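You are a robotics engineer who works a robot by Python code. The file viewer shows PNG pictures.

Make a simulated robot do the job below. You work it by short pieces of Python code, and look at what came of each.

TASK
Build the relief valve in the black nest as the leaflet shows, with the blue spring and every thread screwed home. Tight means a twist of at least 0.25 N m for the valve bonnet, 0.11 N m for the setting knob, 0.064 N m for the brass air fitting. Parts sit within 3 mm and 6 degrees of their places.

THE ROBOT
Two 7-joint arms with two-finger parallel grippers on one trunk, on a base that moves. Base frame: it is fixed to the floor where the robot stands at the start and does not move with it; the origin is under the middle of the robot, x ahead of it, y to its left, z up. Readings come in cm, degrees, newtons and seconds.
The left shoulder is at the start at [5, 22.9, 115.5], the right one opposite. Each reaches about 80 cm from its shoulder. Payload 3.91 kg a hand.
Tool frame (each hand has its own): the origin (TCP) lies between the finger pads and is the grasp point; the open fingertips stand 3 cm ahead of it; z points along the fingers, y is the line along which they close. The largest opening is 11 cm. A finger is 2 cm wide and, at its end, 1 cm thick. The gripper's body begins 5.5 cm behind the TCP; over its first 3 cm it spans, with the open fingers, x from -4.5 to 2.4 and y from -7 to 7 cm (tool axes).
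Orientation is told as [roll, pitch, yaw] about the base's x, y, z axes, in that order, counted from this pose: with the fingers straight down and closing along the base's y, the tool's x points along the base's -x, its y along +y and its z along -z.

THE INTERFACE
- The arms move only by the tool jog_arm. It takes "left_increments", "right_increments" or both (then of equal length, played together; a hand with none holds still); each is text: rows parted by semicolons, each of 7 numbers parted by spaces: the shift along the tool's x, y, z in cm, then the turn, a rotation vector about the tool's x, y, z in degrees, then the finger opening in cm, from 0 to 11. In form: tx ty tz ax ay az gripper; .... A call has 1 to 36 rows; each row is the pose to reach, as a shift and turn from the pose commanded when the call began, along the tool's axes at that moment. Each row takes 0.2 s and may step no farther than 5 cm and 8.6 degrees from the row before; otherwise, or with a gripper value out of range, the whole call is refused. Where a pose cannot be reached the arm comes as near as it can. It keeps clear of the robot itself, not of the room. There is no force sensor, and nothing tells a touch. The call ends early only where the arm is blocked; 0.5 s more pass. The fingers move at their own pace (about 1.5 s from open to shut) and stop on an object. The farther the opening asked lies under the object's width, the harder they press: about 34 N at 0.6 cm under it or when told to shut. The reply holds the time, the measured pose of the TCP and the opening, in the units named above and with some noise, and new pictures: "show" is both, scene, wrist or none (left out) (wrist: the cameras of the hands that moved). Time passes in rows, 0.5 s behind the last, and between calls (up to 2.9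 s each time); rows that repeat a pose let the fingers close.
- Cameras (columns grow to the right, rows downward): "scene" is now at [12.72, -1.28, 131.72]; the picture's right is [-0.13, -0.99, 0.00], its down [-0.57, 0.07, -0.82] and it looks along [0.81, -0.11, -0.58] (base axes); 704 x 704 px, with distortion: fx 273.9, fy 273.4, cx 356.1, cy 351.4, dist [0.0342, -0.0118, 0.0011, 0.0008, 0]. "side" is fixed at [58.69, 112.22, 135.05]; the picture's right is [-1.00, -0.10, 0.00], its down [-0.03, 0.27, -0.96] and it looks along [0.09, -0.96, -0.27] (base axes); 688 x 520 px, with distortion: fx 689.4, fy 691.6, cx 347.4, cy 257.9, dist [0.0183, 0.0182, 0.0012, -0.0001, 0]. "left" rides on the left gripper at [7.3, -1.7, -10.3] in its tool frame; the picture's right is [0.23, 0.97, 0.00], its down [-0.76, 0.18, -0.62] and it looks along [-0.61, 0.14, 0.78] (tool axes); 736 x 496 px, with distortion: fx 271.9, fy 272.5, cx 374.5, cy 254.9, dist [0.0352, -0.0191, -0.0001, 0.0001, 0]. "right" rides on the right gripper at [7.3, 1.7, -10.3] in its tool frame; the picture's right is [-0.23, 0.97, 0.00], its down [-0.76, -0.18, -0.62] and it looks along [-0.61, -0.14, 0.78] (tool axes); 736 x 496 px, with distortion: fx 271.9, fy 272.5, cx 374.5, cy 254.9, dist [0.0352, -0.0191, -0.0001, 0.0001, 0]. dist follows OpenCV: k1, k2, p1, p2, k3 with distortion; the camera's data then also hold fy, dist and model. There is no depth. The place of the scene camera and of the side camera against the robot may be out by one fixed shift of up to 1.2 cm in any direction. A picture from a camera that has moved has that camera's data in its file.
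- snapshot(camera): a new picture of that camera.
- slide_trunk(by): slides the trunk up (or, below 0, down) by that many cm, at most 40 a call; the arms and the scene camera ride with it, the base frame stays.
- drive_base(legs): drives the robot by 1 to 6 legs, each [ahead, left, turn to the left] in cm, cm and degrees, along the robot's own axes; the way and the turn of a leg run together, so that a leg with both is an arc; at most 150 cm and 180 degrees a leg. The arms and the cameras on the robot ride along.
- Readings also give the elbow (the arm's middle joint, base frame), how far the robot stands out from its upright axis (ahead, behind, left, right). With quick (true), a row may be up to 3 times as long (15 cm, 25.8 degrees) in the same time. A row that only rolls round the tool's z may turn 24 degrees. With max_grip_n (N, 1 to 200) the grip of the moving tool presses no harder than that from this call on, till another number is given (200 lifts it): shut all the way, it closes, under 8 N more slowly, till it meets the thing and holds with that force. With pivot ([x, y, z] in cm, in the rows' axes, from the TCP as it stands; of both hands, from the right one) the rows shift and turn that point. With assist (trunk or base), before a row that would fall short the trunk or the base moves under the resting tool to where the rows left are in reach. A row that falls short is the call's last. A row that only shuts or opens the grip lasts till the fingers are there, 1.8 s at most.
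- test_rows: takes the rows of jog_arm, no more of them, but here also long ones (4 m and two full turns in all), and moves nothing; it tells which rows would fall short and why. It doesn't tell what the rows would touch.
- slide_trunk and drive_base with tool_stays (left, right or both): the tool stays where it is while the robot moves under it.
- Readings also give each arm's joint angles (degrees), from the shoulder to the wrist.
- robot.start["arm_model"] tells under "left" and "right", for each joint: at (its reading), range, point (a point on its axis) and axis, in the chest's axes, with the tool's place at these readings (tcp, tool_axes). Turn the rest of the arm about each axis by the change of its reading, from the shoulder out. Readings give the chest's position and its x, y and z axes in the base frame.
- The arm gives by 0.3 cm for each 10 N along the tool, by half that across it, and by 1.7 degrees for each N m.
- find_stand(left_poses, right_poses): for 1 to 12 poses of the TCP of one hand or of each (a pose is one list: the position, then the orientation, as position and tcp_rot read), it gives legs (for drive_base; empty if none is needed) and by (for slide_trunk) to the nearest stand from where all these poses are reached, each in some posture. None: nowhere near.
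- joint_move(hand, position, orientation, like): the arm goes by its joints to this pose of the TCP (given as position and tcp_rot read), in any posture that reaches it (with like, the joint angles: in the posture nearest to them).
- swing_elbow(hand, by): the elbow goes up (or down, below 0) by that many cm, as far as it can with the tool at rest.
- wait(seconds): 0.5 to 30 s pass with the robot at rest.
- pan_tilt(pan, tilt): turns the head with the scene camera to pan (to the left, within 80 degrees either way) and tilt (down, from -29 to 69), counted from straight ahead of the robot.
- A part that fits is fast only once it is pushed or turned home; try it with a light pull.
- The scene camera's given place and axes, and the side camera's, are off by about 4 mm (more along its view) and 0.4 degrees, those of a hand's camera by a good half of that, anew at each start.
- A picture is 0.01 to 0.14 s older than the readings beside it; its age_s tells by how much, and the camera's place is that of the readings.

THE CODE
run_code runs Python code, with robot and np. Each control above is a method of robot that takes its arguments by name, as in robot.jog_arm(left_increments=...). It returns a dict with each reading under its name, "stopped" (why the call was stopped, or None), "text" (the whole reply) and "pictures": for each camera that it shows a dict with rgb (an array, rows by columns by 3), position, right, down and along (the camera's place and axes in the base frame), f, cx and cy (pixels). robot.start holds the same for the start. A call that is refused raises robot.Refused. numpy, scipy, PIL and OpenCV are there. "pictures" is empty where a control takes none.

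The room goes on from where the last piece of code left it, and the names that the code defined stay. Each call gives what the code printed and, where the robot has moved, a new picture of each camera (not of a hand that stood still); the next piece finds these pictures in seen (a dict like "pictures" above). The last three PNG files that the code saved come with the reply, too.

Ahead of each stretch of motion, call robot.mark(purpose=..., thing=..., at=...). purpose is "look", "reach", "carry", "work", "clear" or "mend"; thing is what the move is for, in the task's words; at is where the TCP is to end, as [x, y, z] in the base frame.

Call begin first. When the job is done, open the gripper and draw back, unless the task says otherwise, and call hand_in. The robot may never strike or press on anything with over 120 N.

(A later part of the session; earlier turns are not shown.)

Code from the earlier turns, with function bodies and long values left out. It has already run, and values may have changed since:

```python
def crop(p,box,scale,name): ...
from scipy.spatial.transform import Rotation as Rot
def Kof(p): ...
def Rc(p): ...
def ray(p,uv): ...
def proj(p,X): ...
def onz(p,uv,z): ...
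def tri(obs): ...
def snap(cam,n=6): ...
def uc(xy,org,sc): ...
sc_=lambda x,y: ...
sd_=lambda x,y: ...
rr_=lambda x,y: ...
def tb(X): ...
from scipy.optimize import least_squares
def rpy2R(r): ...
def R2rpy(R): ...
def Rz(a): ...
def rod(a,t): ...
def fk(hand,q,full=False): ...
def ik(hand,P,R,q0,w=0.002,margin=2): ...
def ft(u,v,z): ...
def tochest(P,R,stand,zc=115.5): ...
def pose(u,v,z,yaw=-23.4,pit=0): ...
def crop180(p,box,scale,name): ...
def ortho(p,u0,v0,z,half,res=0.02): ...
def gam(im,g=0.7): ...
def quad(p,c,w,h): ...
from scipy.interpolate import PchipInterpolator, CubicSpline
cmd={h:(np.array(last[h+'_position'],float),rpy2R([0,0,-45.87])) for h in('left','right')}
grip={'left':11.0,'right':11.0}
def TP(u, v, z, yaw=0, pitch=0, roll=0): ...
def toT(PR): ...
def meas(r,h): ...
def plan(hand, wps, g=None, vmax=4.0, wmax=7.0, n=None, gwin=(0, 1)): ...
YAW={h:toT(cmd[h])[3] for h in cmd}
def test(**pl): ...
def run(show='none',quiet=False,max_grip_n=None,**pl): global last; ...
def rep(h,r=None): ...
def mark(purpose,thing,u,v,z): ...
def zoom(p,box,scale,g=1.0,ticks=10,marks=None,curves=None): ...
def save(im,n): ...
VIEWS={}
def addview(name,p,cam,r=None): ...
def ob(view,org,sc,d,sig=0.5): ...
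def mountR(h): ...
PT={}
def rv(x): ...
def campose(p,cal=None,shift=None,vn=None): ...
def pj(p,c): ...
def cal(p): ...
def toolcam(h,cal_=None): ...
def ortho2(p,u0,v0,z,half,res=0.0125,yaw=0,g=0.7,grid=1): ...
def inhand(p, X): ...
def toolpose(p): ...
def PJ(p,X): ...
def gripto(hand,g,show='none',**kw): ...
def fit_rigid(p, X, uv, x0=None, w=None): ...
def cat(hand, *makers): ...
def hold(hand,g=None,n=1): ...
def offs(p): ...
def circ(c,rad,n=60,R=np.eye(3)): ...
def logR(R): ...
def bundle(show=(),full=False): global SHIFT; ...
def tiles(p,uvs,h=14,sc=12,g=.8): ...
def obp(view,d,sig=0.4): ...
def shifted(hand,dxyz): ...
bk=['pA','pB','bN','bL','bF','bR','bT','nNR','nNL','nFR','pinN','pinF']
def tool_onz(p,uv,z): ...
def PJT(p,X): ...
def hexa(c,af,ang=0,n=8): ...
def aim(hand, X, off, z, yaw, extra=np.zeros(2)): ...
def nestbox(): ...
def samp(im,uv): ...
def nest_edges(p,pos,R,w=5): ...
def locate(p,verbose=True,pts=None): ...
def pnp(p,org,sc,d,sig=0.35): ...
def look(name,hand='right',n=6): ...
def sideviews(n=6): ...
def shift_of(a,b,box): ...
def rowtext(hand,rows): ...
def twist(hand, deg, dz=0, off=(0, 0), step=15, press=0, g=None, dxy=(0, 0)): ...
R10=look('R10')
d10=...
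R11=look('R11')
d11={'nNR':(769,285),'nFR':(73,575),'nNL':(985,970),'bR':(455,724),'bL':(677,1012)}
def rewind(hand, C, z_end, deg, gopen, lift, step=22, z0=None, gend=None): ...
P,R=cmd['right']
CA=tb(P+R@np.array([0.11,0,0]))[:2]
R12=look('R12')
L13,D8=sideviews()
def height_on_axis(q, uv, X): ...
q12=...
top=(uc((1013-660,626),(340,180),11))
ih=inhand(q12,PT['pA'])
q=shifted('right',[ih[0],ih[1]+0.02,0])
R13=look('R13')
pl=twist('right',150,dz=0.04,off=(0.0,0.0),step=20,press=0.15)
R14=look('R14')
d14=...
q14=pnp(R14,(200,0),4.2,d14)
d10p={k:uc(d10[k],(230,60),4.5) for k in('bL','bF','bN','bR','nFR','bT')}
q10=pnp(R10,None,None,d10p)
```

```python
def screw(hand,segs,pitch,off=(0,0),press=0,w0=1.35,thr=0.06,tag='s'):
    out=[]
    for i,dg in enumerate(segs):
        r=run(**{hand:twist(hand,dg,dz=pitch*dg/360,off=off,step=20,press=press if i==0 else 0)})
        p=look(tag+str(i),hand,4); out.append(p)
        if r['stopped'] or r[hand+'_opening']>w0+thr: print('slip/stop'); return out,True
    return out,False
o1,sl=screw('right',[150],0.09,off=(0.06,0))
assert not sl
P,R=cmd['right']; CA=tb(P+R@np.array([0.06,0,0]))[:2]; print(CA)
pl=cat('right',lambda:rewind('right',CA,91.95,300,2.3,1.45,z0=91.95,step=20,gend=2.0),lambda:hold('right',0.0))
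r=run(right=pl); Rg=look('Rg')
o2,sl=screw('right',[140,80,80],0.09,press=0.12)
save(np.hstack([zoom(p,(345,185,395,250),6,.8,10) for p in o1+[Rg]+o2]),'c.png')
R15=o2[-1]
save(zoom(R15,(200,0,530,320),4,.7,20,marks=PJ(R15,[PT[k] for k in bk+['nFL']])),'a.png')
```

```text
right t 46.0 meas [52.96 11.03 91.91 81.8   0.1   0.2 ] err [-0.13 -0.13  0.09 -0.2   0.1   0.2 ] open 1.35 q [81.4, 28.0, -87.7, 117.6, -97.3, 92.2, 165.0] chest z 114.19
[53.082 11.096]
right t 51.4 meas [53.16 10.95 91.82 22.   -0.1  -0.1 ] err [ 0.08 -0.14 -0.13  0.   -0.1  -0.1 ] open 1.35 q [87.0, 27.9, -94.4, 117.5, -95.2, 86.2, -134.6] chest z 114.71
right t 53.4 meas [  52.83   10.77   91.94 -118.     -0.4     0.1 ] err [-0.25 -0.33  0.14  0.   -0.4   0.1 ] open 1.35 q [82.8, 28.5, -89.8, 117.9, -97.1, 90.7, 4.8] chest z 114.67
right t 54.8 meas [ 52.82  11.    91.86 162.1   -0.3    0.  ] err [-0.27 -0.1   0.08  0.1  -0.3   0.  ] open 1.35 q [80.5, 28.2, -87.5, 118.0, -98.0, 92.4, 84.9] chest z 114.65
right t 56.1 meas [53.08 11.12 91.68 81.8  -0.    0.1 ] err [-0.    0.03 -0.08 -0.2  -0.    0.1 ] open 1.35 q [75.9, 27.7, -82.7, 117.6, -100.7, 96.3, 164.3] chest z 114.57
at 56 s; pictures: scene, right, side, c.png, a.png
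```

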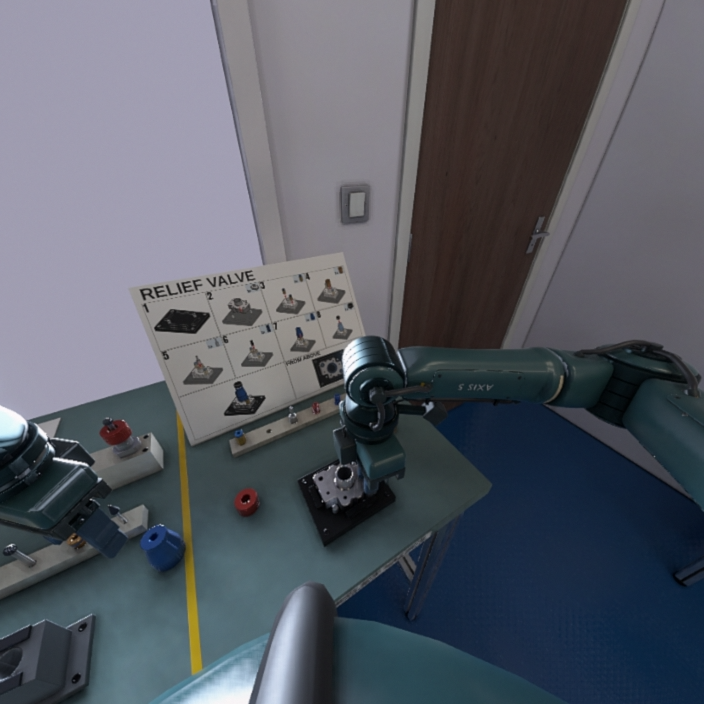

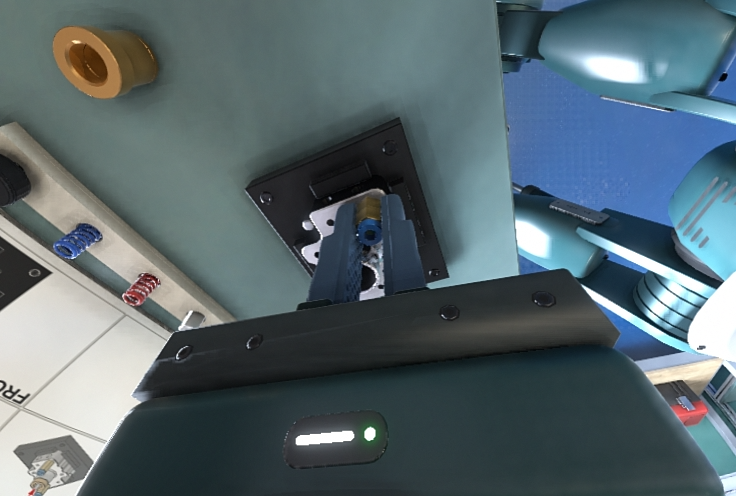

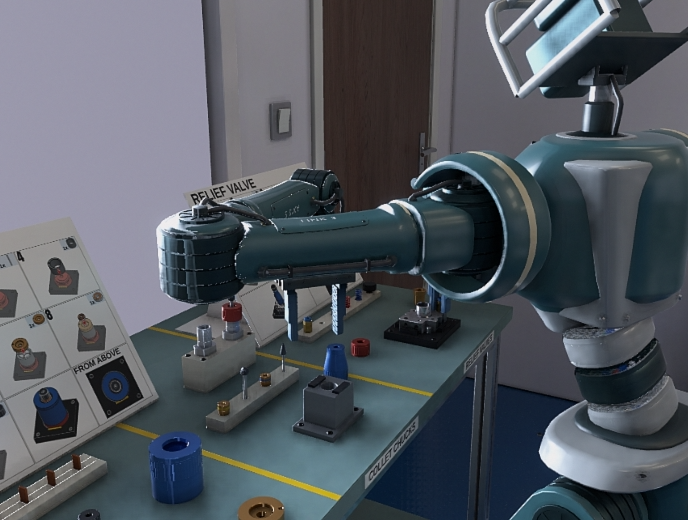

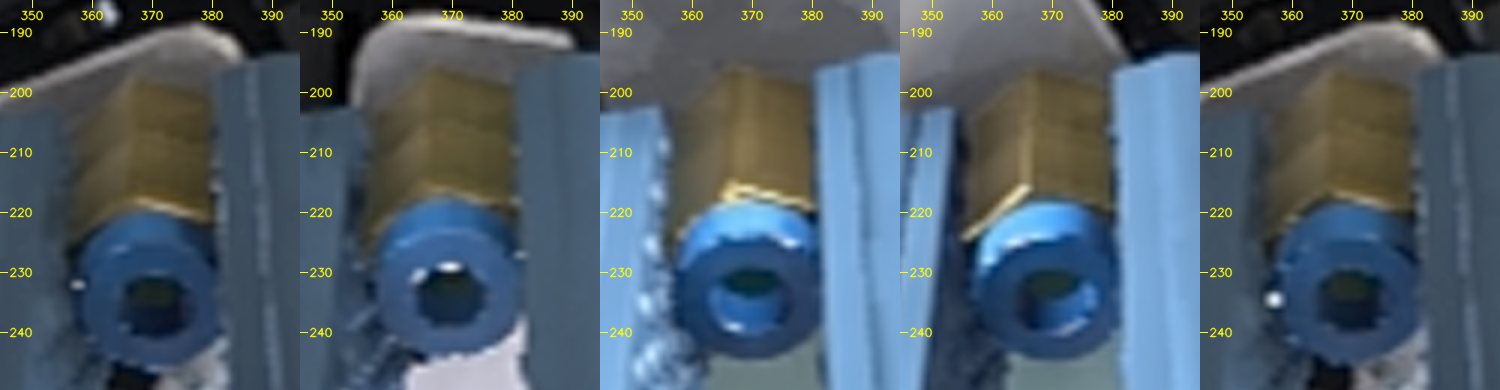

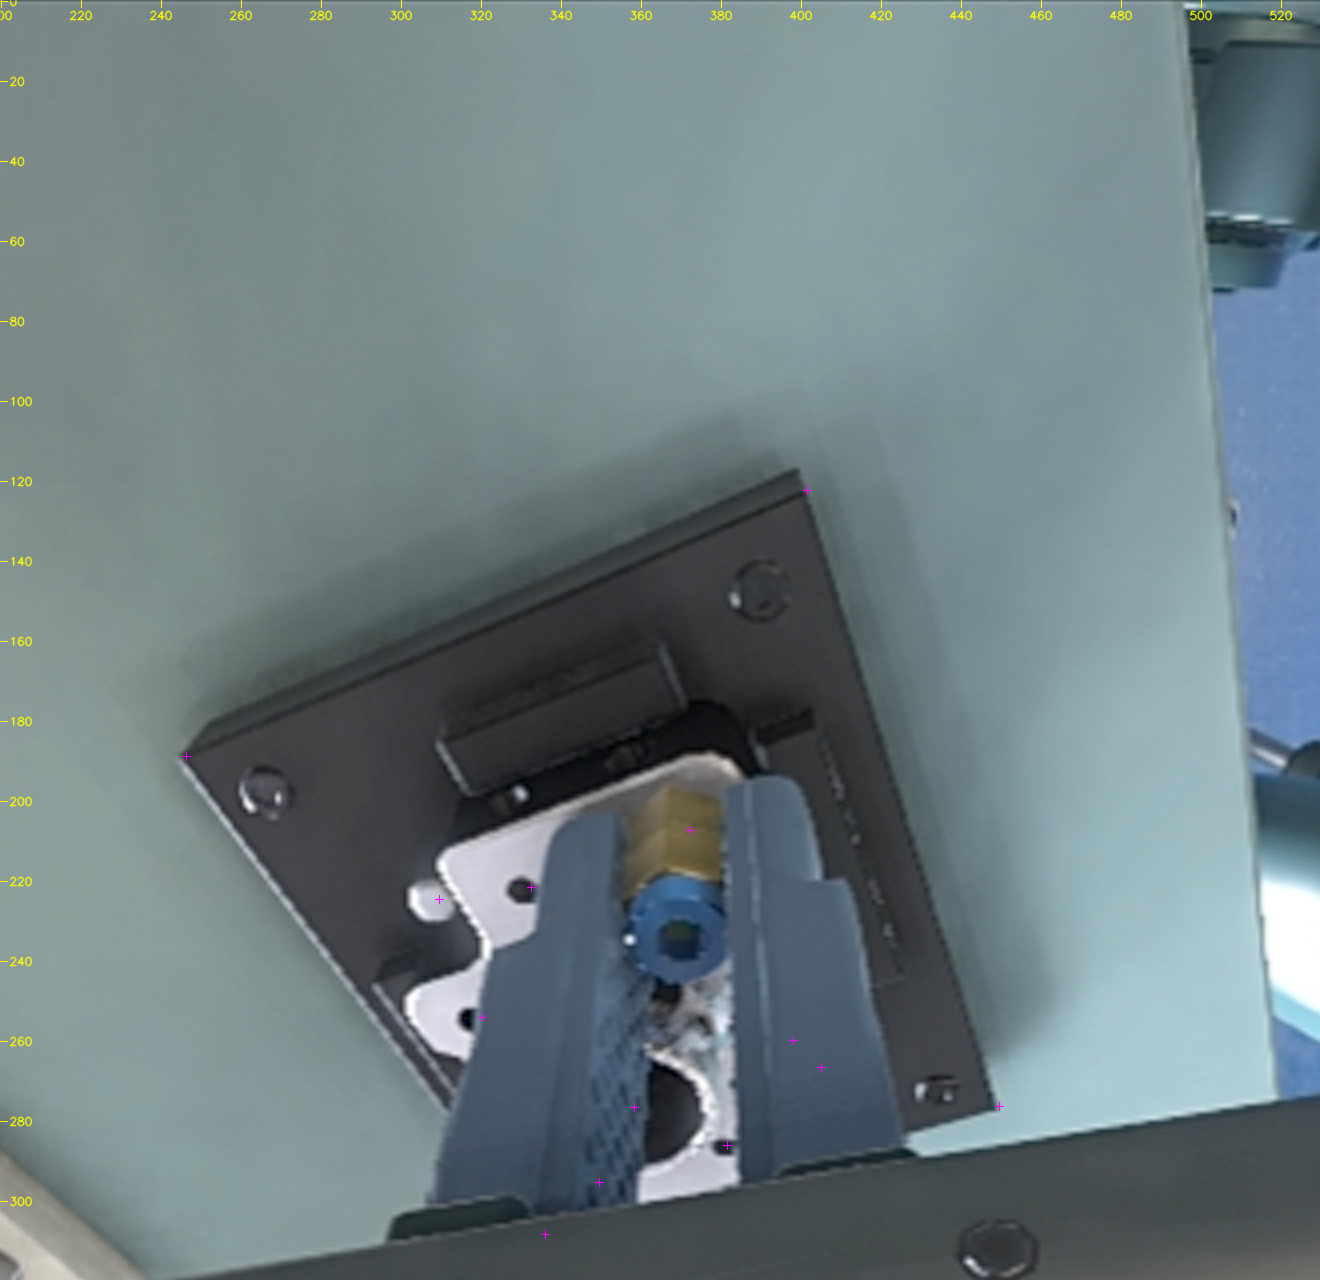

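```python
q15=pnp(R15,(200,0),4,{'nNR':(804,491),'nFR':(180,759),'nNL':(997,1109),'bR':(521,889),'bL':(725,1147)})
print(inhand(q15,PT['pA']),height_on_axis(q15,uc((1350-1200,301),(345,185),6),PT['pA']))
q11=pnp(R11,(230,60),4.5,d11); print(inhand(q11,PT['pA']),height_on_axis(q11,uc((336,611),(340,180),11),PT['pA']))
L14,D9=sideviews()
save(np.hstack([zoom(L14,(0,225,70,305),10,.7,10),zoom(D9,(405,260,475,340),10,.6,10)]),'b.png')
```

```text
pnp res [-0.2  0.1  0.  -0.4  0.1 -0.2  1.2  0.1 -0.2  0.3] tool [53.075 11.092 91.874 81.776 -0.003  0.153] vs cmd [-0.007 -0.005  0.119 -0.224 -0.003  0.153]
[0.138 0.016 3.614] (np.float64(91.012), array([1.2, 0. ]))
pnp res [-0.6 -0.9  0.   0.3 -0.4  0.   0.5 -0.   0.2  0.2] tool [53.035 11.071 92.083 81.794 -0.068 -0.03 ] vs cmd [ 0.001 -0.033  0.233 -0.206 -0.068 -0.03 ]
[ 0.116 -0.009  3.822] (np.float64(91.202), array([0.2, 0. ]))
at 56 s; pictures: b.png
```

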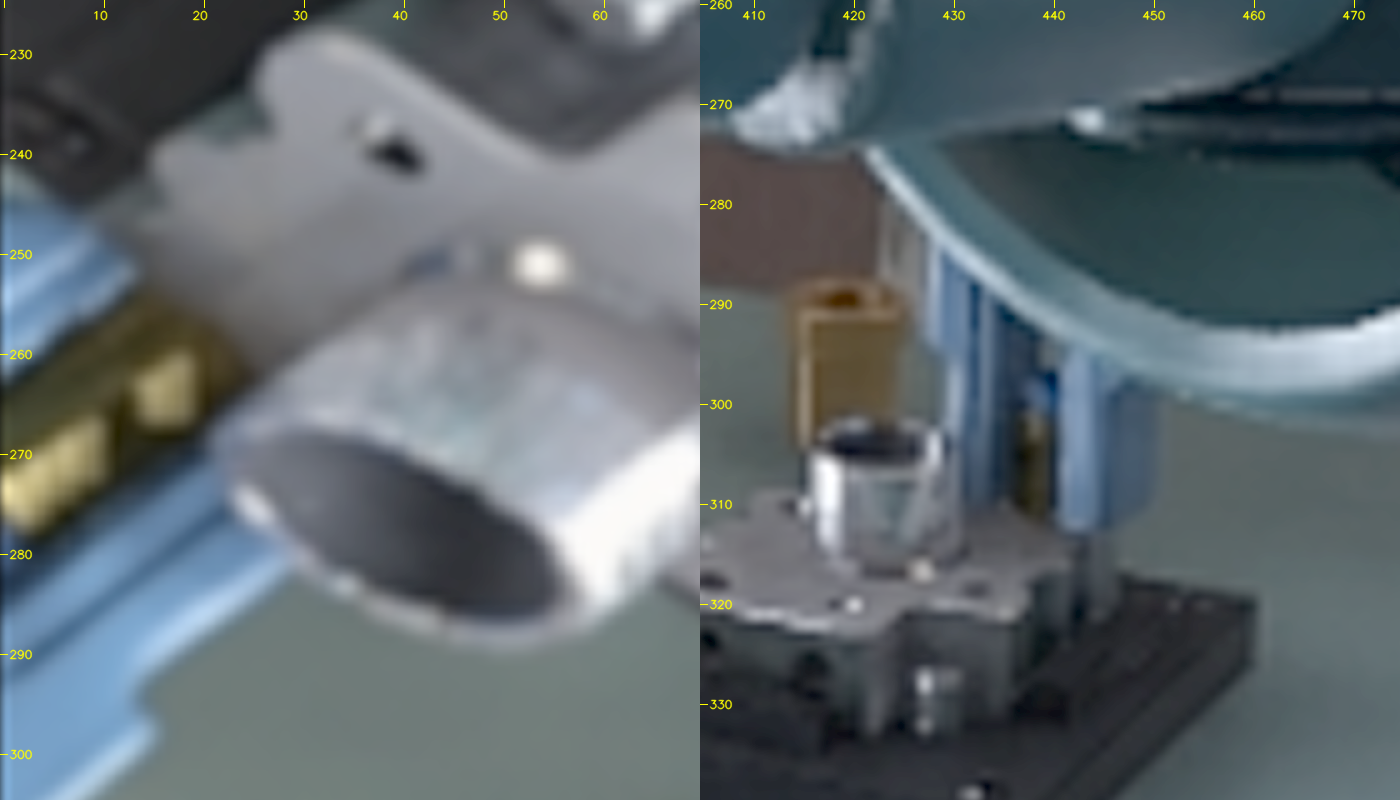

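```python
CA=np.array([53.03,11.01])
pl=cat('right',lambda:rewind('right',CA,91.9,300,2.3,1.5,z0=91.88,step=20,gend=2.0),lambda:hold('right',0.0))
r=run(right=pl); Rg=look('Rg')
o3,sl=screw('right',[80,75,75,70],0.1,off=(0.05,0),press=0.08)
save(np.hstack([zoom(p,(345,185,395,250),6,.8,10) for p in [Rg]+o3]),'c.png')
R16=o3[-1]
save(zoom(R16,(200,0,530,320),4,.7,20,marks=PJ(R16,[PT[k] for k in bk+['nFL']])),'a.png')
```

```text
right t 61.5 meas [53.11 10.91 91.89 22.2   0.    0.1 ] err [ 0.08 -0.1  -0.01  0.2   0.    0.1 ] open 1.36 q [84.6, 28.4, -91.8, 117.9, -96.2, 88.2, -135.0] chest z 114.66
right t 62.9 meas [ 53.06  10.86  91.74 -58.    -0.2   -0.2 ] err [ 0.05 -0.09 -0.06  0.   -0.2  -0.2 ] open 1.35 q [82.8, 28.4, -89.6, 117.8, -97.0, 90.6, -55.1] chest z 114.31
right t 64.2 meas [  52.9    10.93   91.9  -132.7    -0.2    -0.1 ] err [-0.05 -0.03  0.12  0.3  -0.2  -0.1 ] open 1.39 q [79.3, 28.3, -86.0, 118.0, -98.8, 93.6, 19.4] chest z 114.32
right t 65.7 meas [ 52.94  11.06  91.8  151.8    0.2    0.2 ] err [ 0.    0.04  0.04 -0.2   0.2   0.2 ] open 1.5 q [75.3, 27.9, -82.6, 118.0, -101.5, 96.6, 94.3] chest z 114.78
slip/stop
at 66 s; pictures: scene, right, side, c.png, a.png
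```

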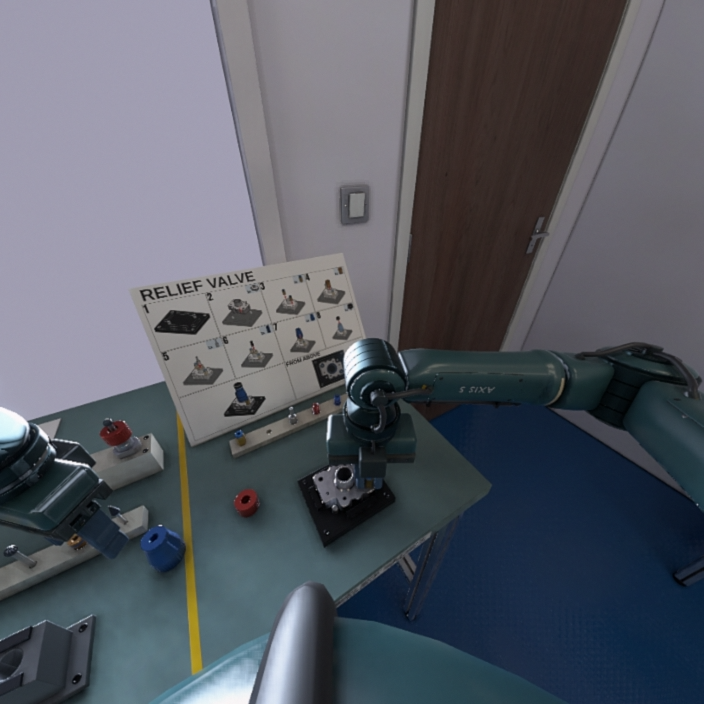

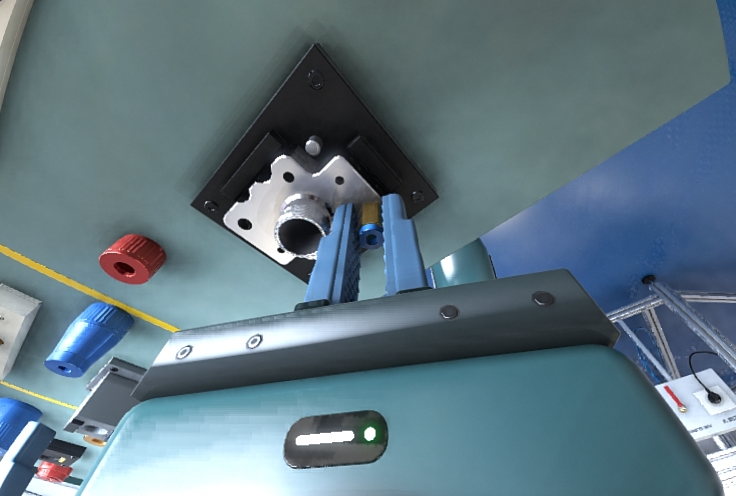

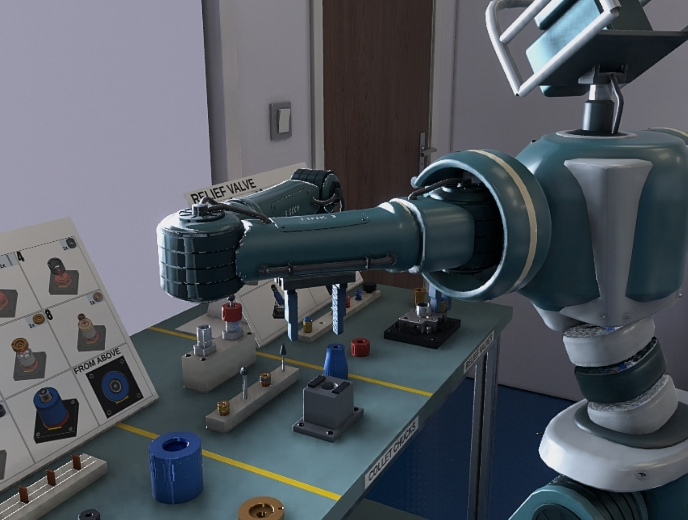

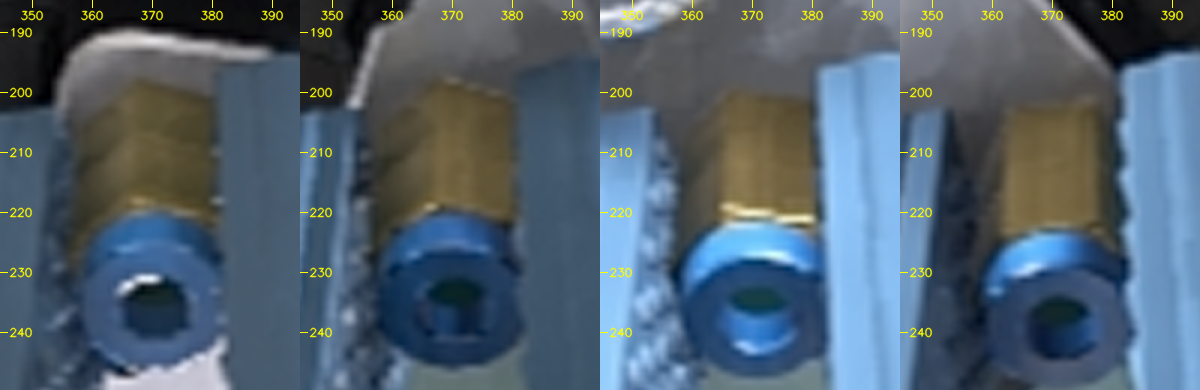

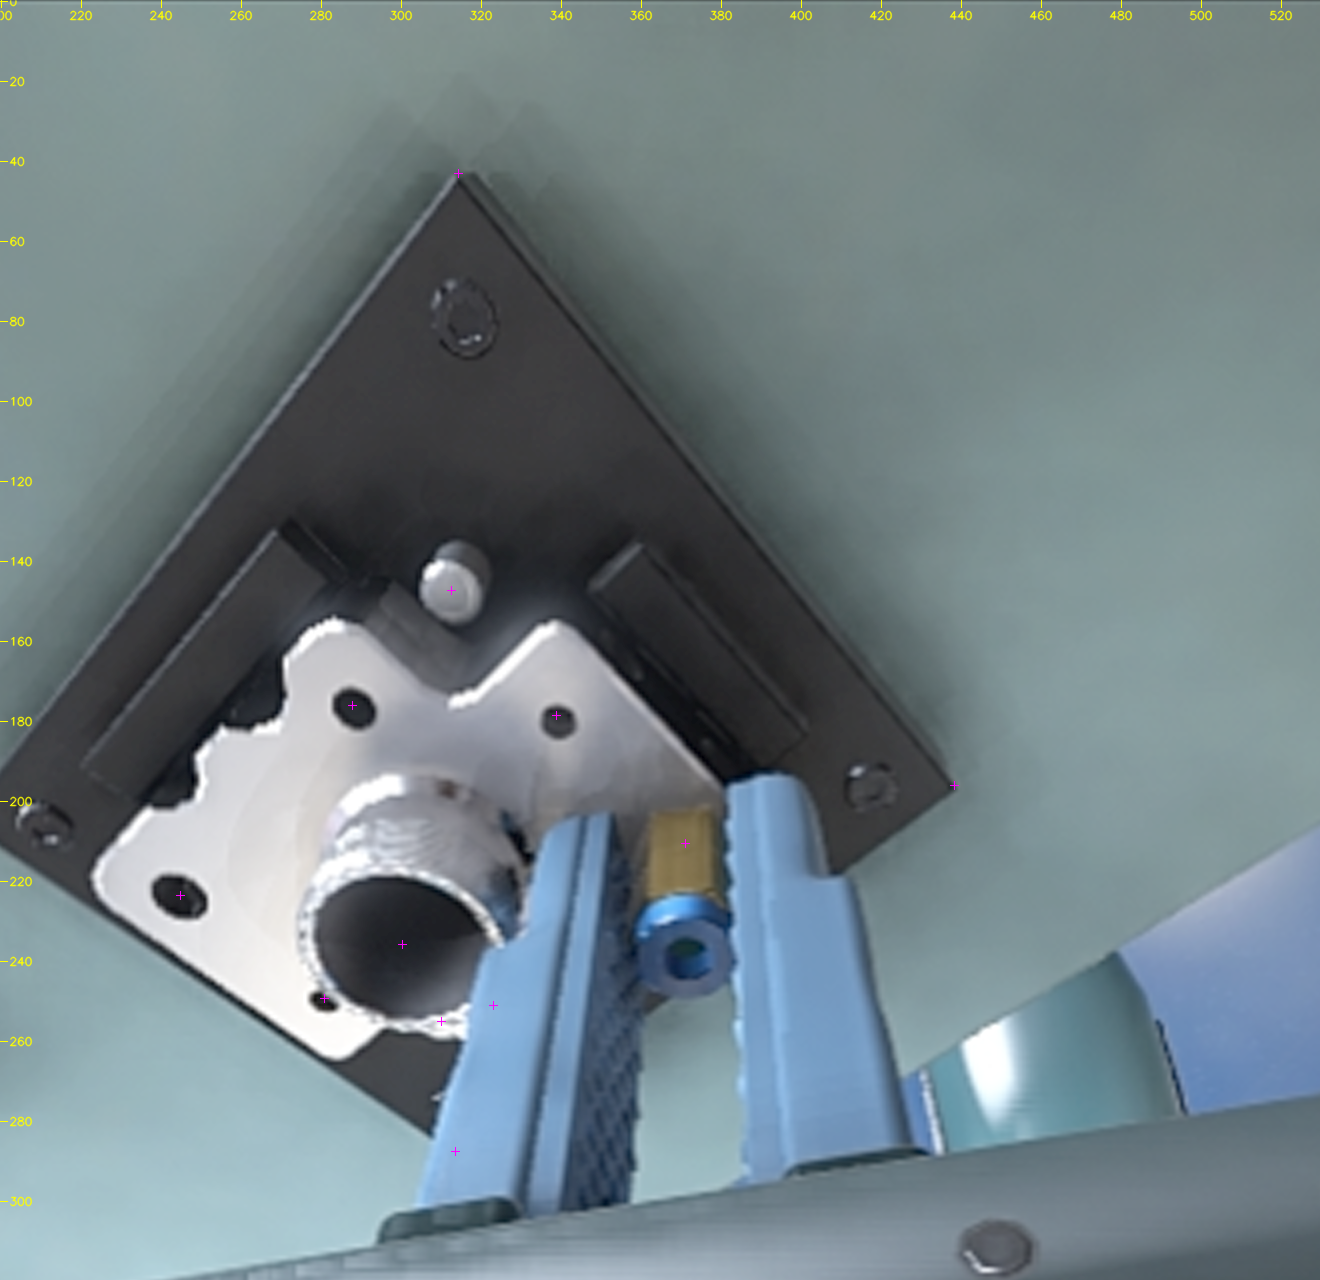

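```python
r=run(right=twist('right',40,off=(-0.05,0),step=12),max_grip_n=18)
R17=look('R17')
q16=pnp(R16,(200,0),4,{'nFR':(459,176),'nNR':(955,789),'bF':(354,709),'bR':(558,722),'pB':(179,896)})
print(inhand(q16,PT['pA']),height_on_axis(q16,uc((1058-900,326),(345,185),6),PT['pA']))
def hexw(p,z0,ang,X):
    return PJ(p,hexa([X[0],X[1],z0],1.35,ang))
save(np.hstack([zoom(p,(345,185,395,255),12,.8,10) for p in (R16,R17)]),'c.png')
```

```text
right t 67.2 meas [ 52.91  11.05  91.78 112.3    0.2   -0.2 ] err [-0.    0.06  0.02  0.3   0.2  -0.2 ] open 1.32 q [72.6, 27.7, -79.8, 118.1, -103.0, 98.9, 133.3] chest z 114.78
pnp res [ 0.1  0.2  0.2 -0.1 -0.3 -0.1 -0.3 -0.7  0.3  0.7] tool [ 53.067  10.934  91.792 151.82    0.198   0.164] vs cmd [ 0.128 -0.081  0.036 -0.18   0.198  0.164]
[-0.057 -0.014  3.531] (np.float64(91.022), array([0.2, 0. ]))
at 67 s; pictures: scene, right, side, c.png
```

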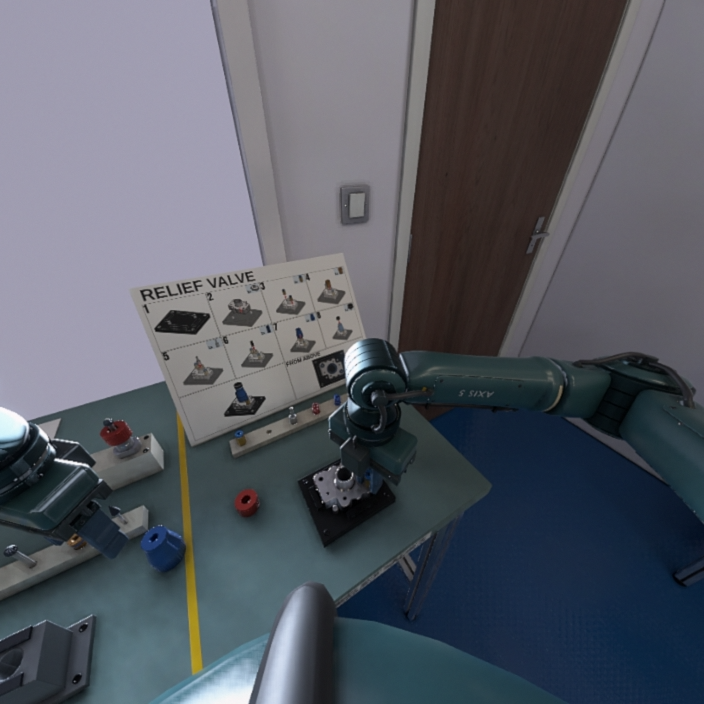

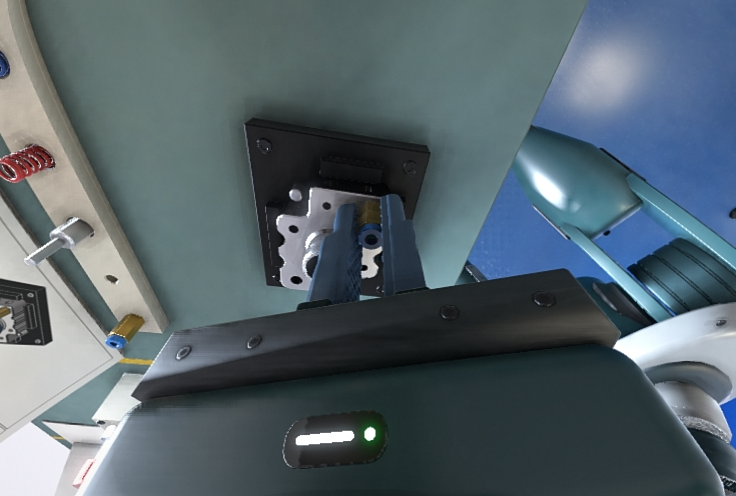

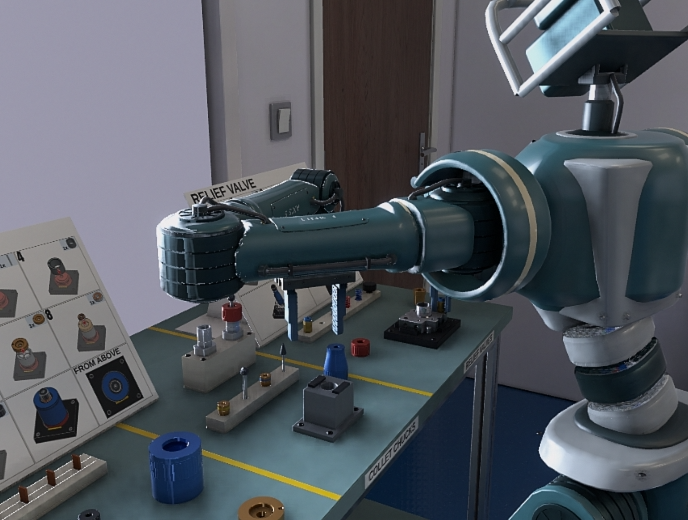

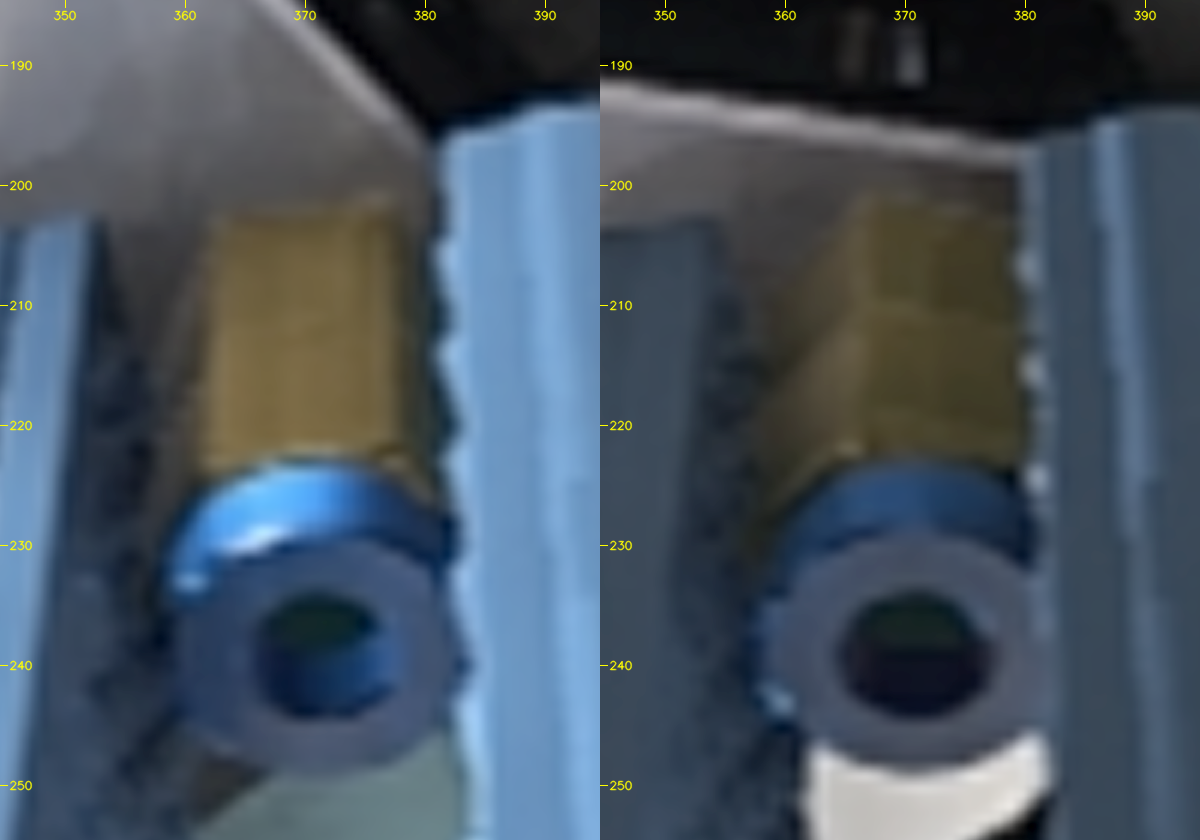

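```python
def plan(hand,wps,g=None,vmax=4.0,wmax=7.0,n=None,gwin=(0,1),rollmax=8.5):
    s0=toT(cmd[hand]); W=[s0]+[np.r_[w,np.zeros(6-len(w))] for w in wps]; W=np.array(W,float)
    W[0,3]+=360*np.round((YAW[hand]-W[0,3])/360)
    d=np.maximum(np.linalg.norm(np.diff(W[:,:3],axis=0),axis=1)/vmax,np.linalg.norm(np.diff(W[:,3:],axis=0),axis=1)/wmax)+1e-6
    t=np.r_[0,np.cumsum(d)]; f=PchipInterpolator(t,W)
    N=n or max(2,int(np.ceil(t[-1]*1.25)))
    while True:
        x=np.arange(1,N+1)/N; a=0.25
        s=np.where(x<a,x*x/(2*a),np.where(x>1-a,1-a-(1-x)**2/(2*a),x-a/2))/(1-a)
        Q=f(s*t[-1]); PS=[TP(*q) for q in Q]; ok=True; pp=cmd[hand]
        for q in PS:
            if np.linalg.norm(q[0]-pp[0])>4.9 or np.degrees(Rot.from_matrix(pp[1].T@q[1]).magnitude())>rollmax: ok=False
            pp=q
        if ok: break
        N+=1
    g0=grip[hand]; g1=g0 if g is None else g
    gs=g0+(g1-g0)*np.clip((x-gwin[0])/(gwin[1]-gwin[0]),0,1)
    return dict(rows=[(p[0],p[1],gg) for p,gg in zip(PS,gs)],yaw=W[-1,3])
print(YAW)
f1=tb(PT['fit1']); q=toT(cmd['right']); y=YAW['right']
pl=cat('right',lambda:hold('right',2.3),lambda:plan('right',[(q[0],q[1],95.0,y),(54.5,12,97.5,y+45),(68,23.5,97,-55),(f1[0],f1[1]-.05,93.2,-30)],g=2.6,vmax=2.5,wmax=18,rollmax=23))
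print(len(pl['rows'])); t=test(right=pl); assert 'every row' in t['text']
mark('reach','brass air fitting',f1[0],f1[1],89.6)
r=run(right=pl)
R18=look('R18')
save(zoom(R18,(230,100,530,300),4.5,.8,20,marks=PJ(R18,[PT[k] for k in('fit1','poppet','rackL','leafI','leafBL')])),'a.png')
```

```text
{'left': np.float64(-40.0), 'right': np.float64(-248.0)}
21
every row is in reach
Traceback (most recent call last):
  File "code45", line 25, in <module>
    r=run(right=pl)
  File "code10", line 47, in run
    r=robot.jog_arm(**kw); last=r
Refused: row 6 steps farther than a row can; nothing moved
at 67 s; pictures: scene, side
```

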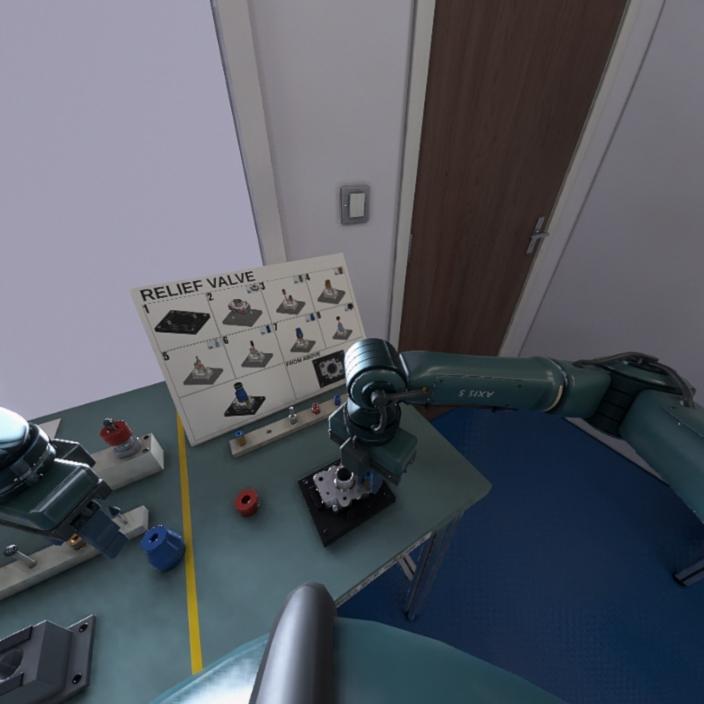

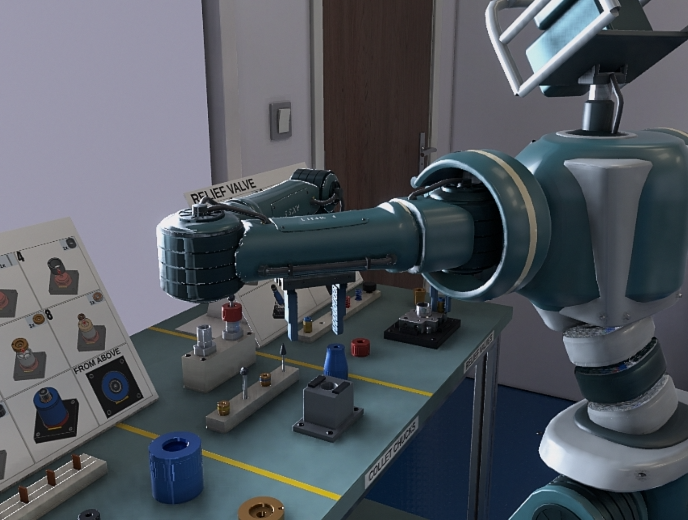

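```python
def plan(hand,wps,g=None,vmax=4.0,wmax=7.0,n=None,gwin=(0,1),a=0.25):
    s0=toT(cmd[hand]); W=[s0]+[np.r_[w,np.zeros(6-len(w))] for w in wps]; W=np.array(W,float)
    W[0,3]+=360*np.round((YAW[hand]-W[0,3])/360)
    d=np.maximum(np.linalg.norm(np.diff(W[:,:3],axis=0),axis=1)/vmax,np.linalg.norm(np.diff(W[:,3:],axis=0),axis=1)/wmax)+1e-6
    t=np.r_[0,np.cumsum(d)]; f=PchipInterpolator(t,W)
    N=n or max(2,int(np.ceil(t[-1]/(1-a)*.95)))
    while True:
        x=np.arange(1,N+1)/N
        s=np.where(x<a,x*x/(2*a),np.where(x>1-a,1-a-(1-x)**2/(2*a),x-a/2))/(1-a)
        Q=f(s*t[-1]); PS=[TP(*q) for q in Q]; ok=True; pp=cmd[hand]
        for q in PS:
            if np.linalg.norm(q[0]-pp[0])>4.9 or np.degrees(Rot.from_matrix(pp[1].T@q[1]).magnitude())>8.5: ok=False
            pp=q
        if ok: break
        N+=1
    g0=grip[hand]; g1=g0 if g is None else g
    gs=g0+(g1-g0)*np.clip((x-gwin[0])/(gwin[1]-gwin[0]),0,1)
    return dict(rows=[(p[0],p[1],gg) for p,gg in zip(PS,gs)],yaw=W[-1,3])
q=toT(cmd['right']); y=YAW['right']
pl=cat('right',lambda:hold('right',2.3),lambda:plan('right',[(q[0],q[1],94.6,y+4),(54,11.8,97,y+30),(66,21.5,97,-75),(72,26.2,95.2,-42),(f1[0],f1[1]-.05,93.2,-30)],g=2.6,vmax=2.0,wmax=8,a=0.08))
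print(len(pl['rows'])); t=test(right=pl); assert 'every row' in t['text']
r=run(right=pl)
R18=look('R18')
save(zoom(R18,(230,100,530,300),4.5,.8,20,marks=PJ(R18,[PT[k] for k in('fit1','poppet','rackL','leafI','leafBL')])),'a.png')
```

```text
35
every row is in reach
right t 75.1 meas [ 72.57  26.67  93.24 -29.8    0.     0.  ] err [0.02 0.03 0.04 0.2  0.   0.  ] open 2.55 q [85.8, -19.8, -87.8, 46.3, -95.4, 89.9, -106.6] chest z 114.36
at 75 s; pictures: scene, right, side, a.png
```

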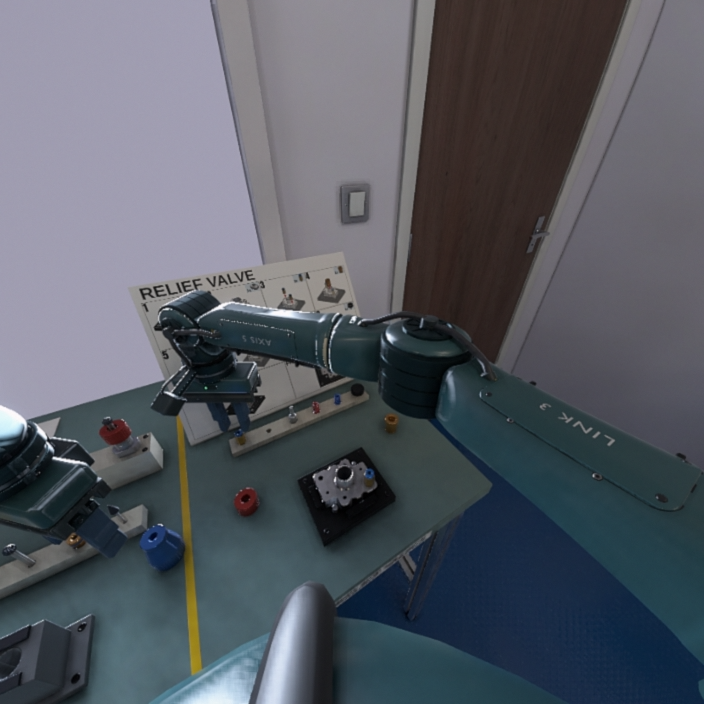

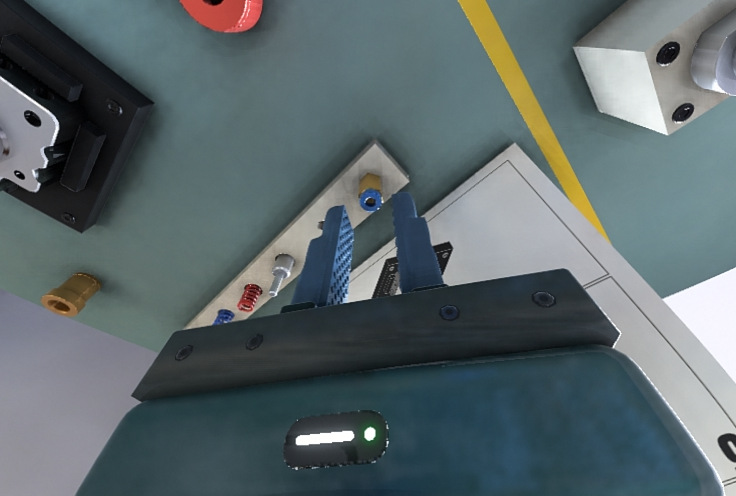

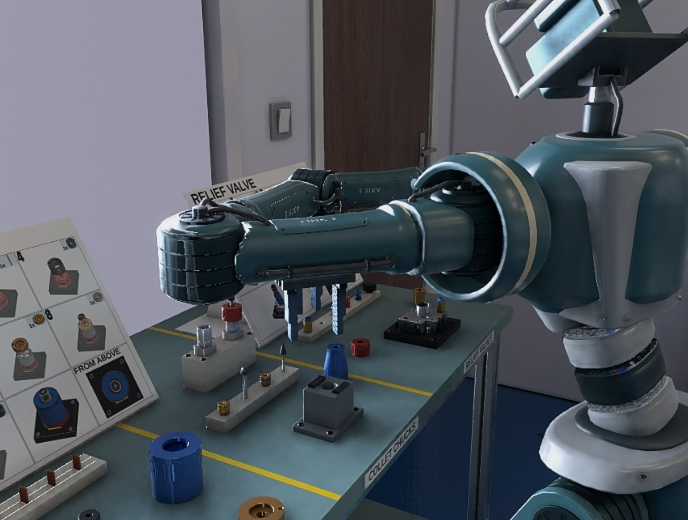

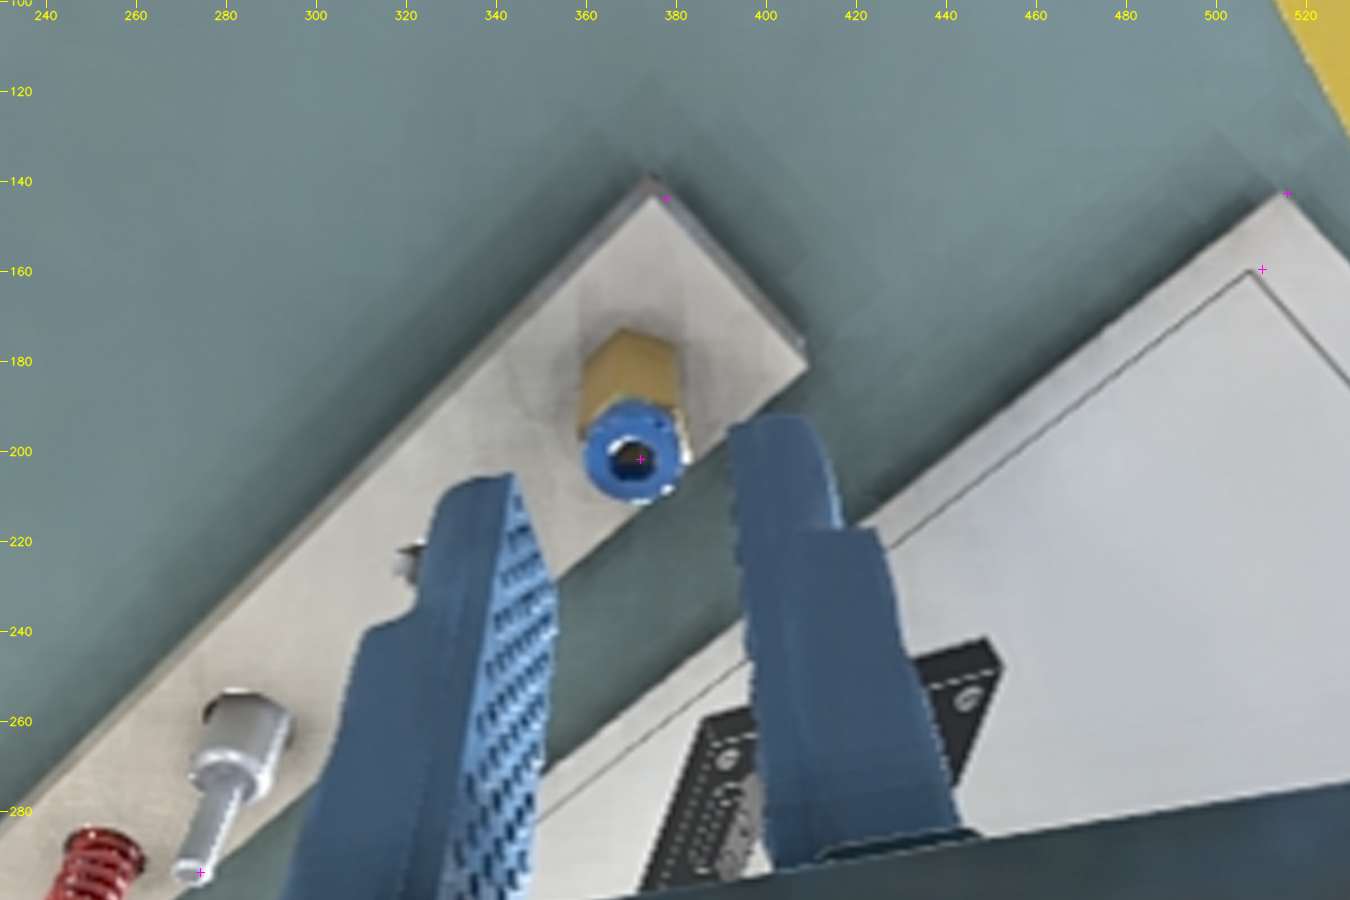

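```python
def reg(p,free=True):
    pp=dict(p); VIEWS[p['name']]=pp
    if not free: pp['cmd1']=pp.pop('cmd')
    return pp
R18=reg(R18)
ob('R18',(230,100),4.5,{'fit1':(632,459),'rackL':(653,194),'leafI':(1251,270),'leafBL':(1282,192),'poppet':(191,873)},0.4)
obp('R18',{'nFL':(154,103),'nFR':(83,232.5)},0.8)
bundle(('fit1',)); ih=inhand(R18,PT['fit1']); print(ih,offs(R18))
q=shifted('right',[ih[0],ih[1]+0.03,0]); q[2]=89.62
r=run(right=plan('right',[q],g=2.1,n=6))
R19=look('R19')
save(zoom(R19,(330,175,420,260),11,.8,10,marks=PJT(R19,[0,-0.03,1.05])),'a.png')
```

```text
chi2 620.4 dof 523
fit1 [72.483 26.675 88.664] +- [0.035 0.027 0.059]
[('L1', 'nFL', array([-1.5,  1.6])), ('L1', 'airBR', array([ 2. , -0.2])), ('L5', 'pinN', array([-1.5,  0.6])), ('L7', 'nut', array([-1.4,  1. ])), ('R18', 'nFL', array([-12.2,   2.8])), ('left', '[-1.  -5.5  3. ]', array([0.8, 1.1])), ('left', '[1.  5.5 3. ]', array([-0.8, -1. ])), ('left', '[-1.   5.5  3. ]', array([-1.5,  1.5])), ('right', '[-1.   5.5  3. ]', array([-0.8,  1. ])), ('right', '[1.  1.5 3. ]', array([-1.3,  0. ])), ('right', '[-1.  -1.5  3. ]', array([0.7, 1.2])), ('right', '[1.  1.2 3. ]', array([-1.7, -0.1])), ('right', '[-1.  -1.2  3. ]', array([1.3, 1.8]))]
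[ 0.043 -0.064  4.594] [ 0.015  0.065  0.058  0.17   0.037 -0.002]
right t 76.8 meas [ 72.45  26.78  89.62 -29.8   -0.    -0.1 ] err [-0.03  0.14  0.    0.2  -0.   -0.1 ] open 2.07 q [82.2, -20.3, -90.2, 44.9, -96.9, 86.7, -107.2] chest z 114.36
at 77 s; pictures: scene, right, side, a.png
```

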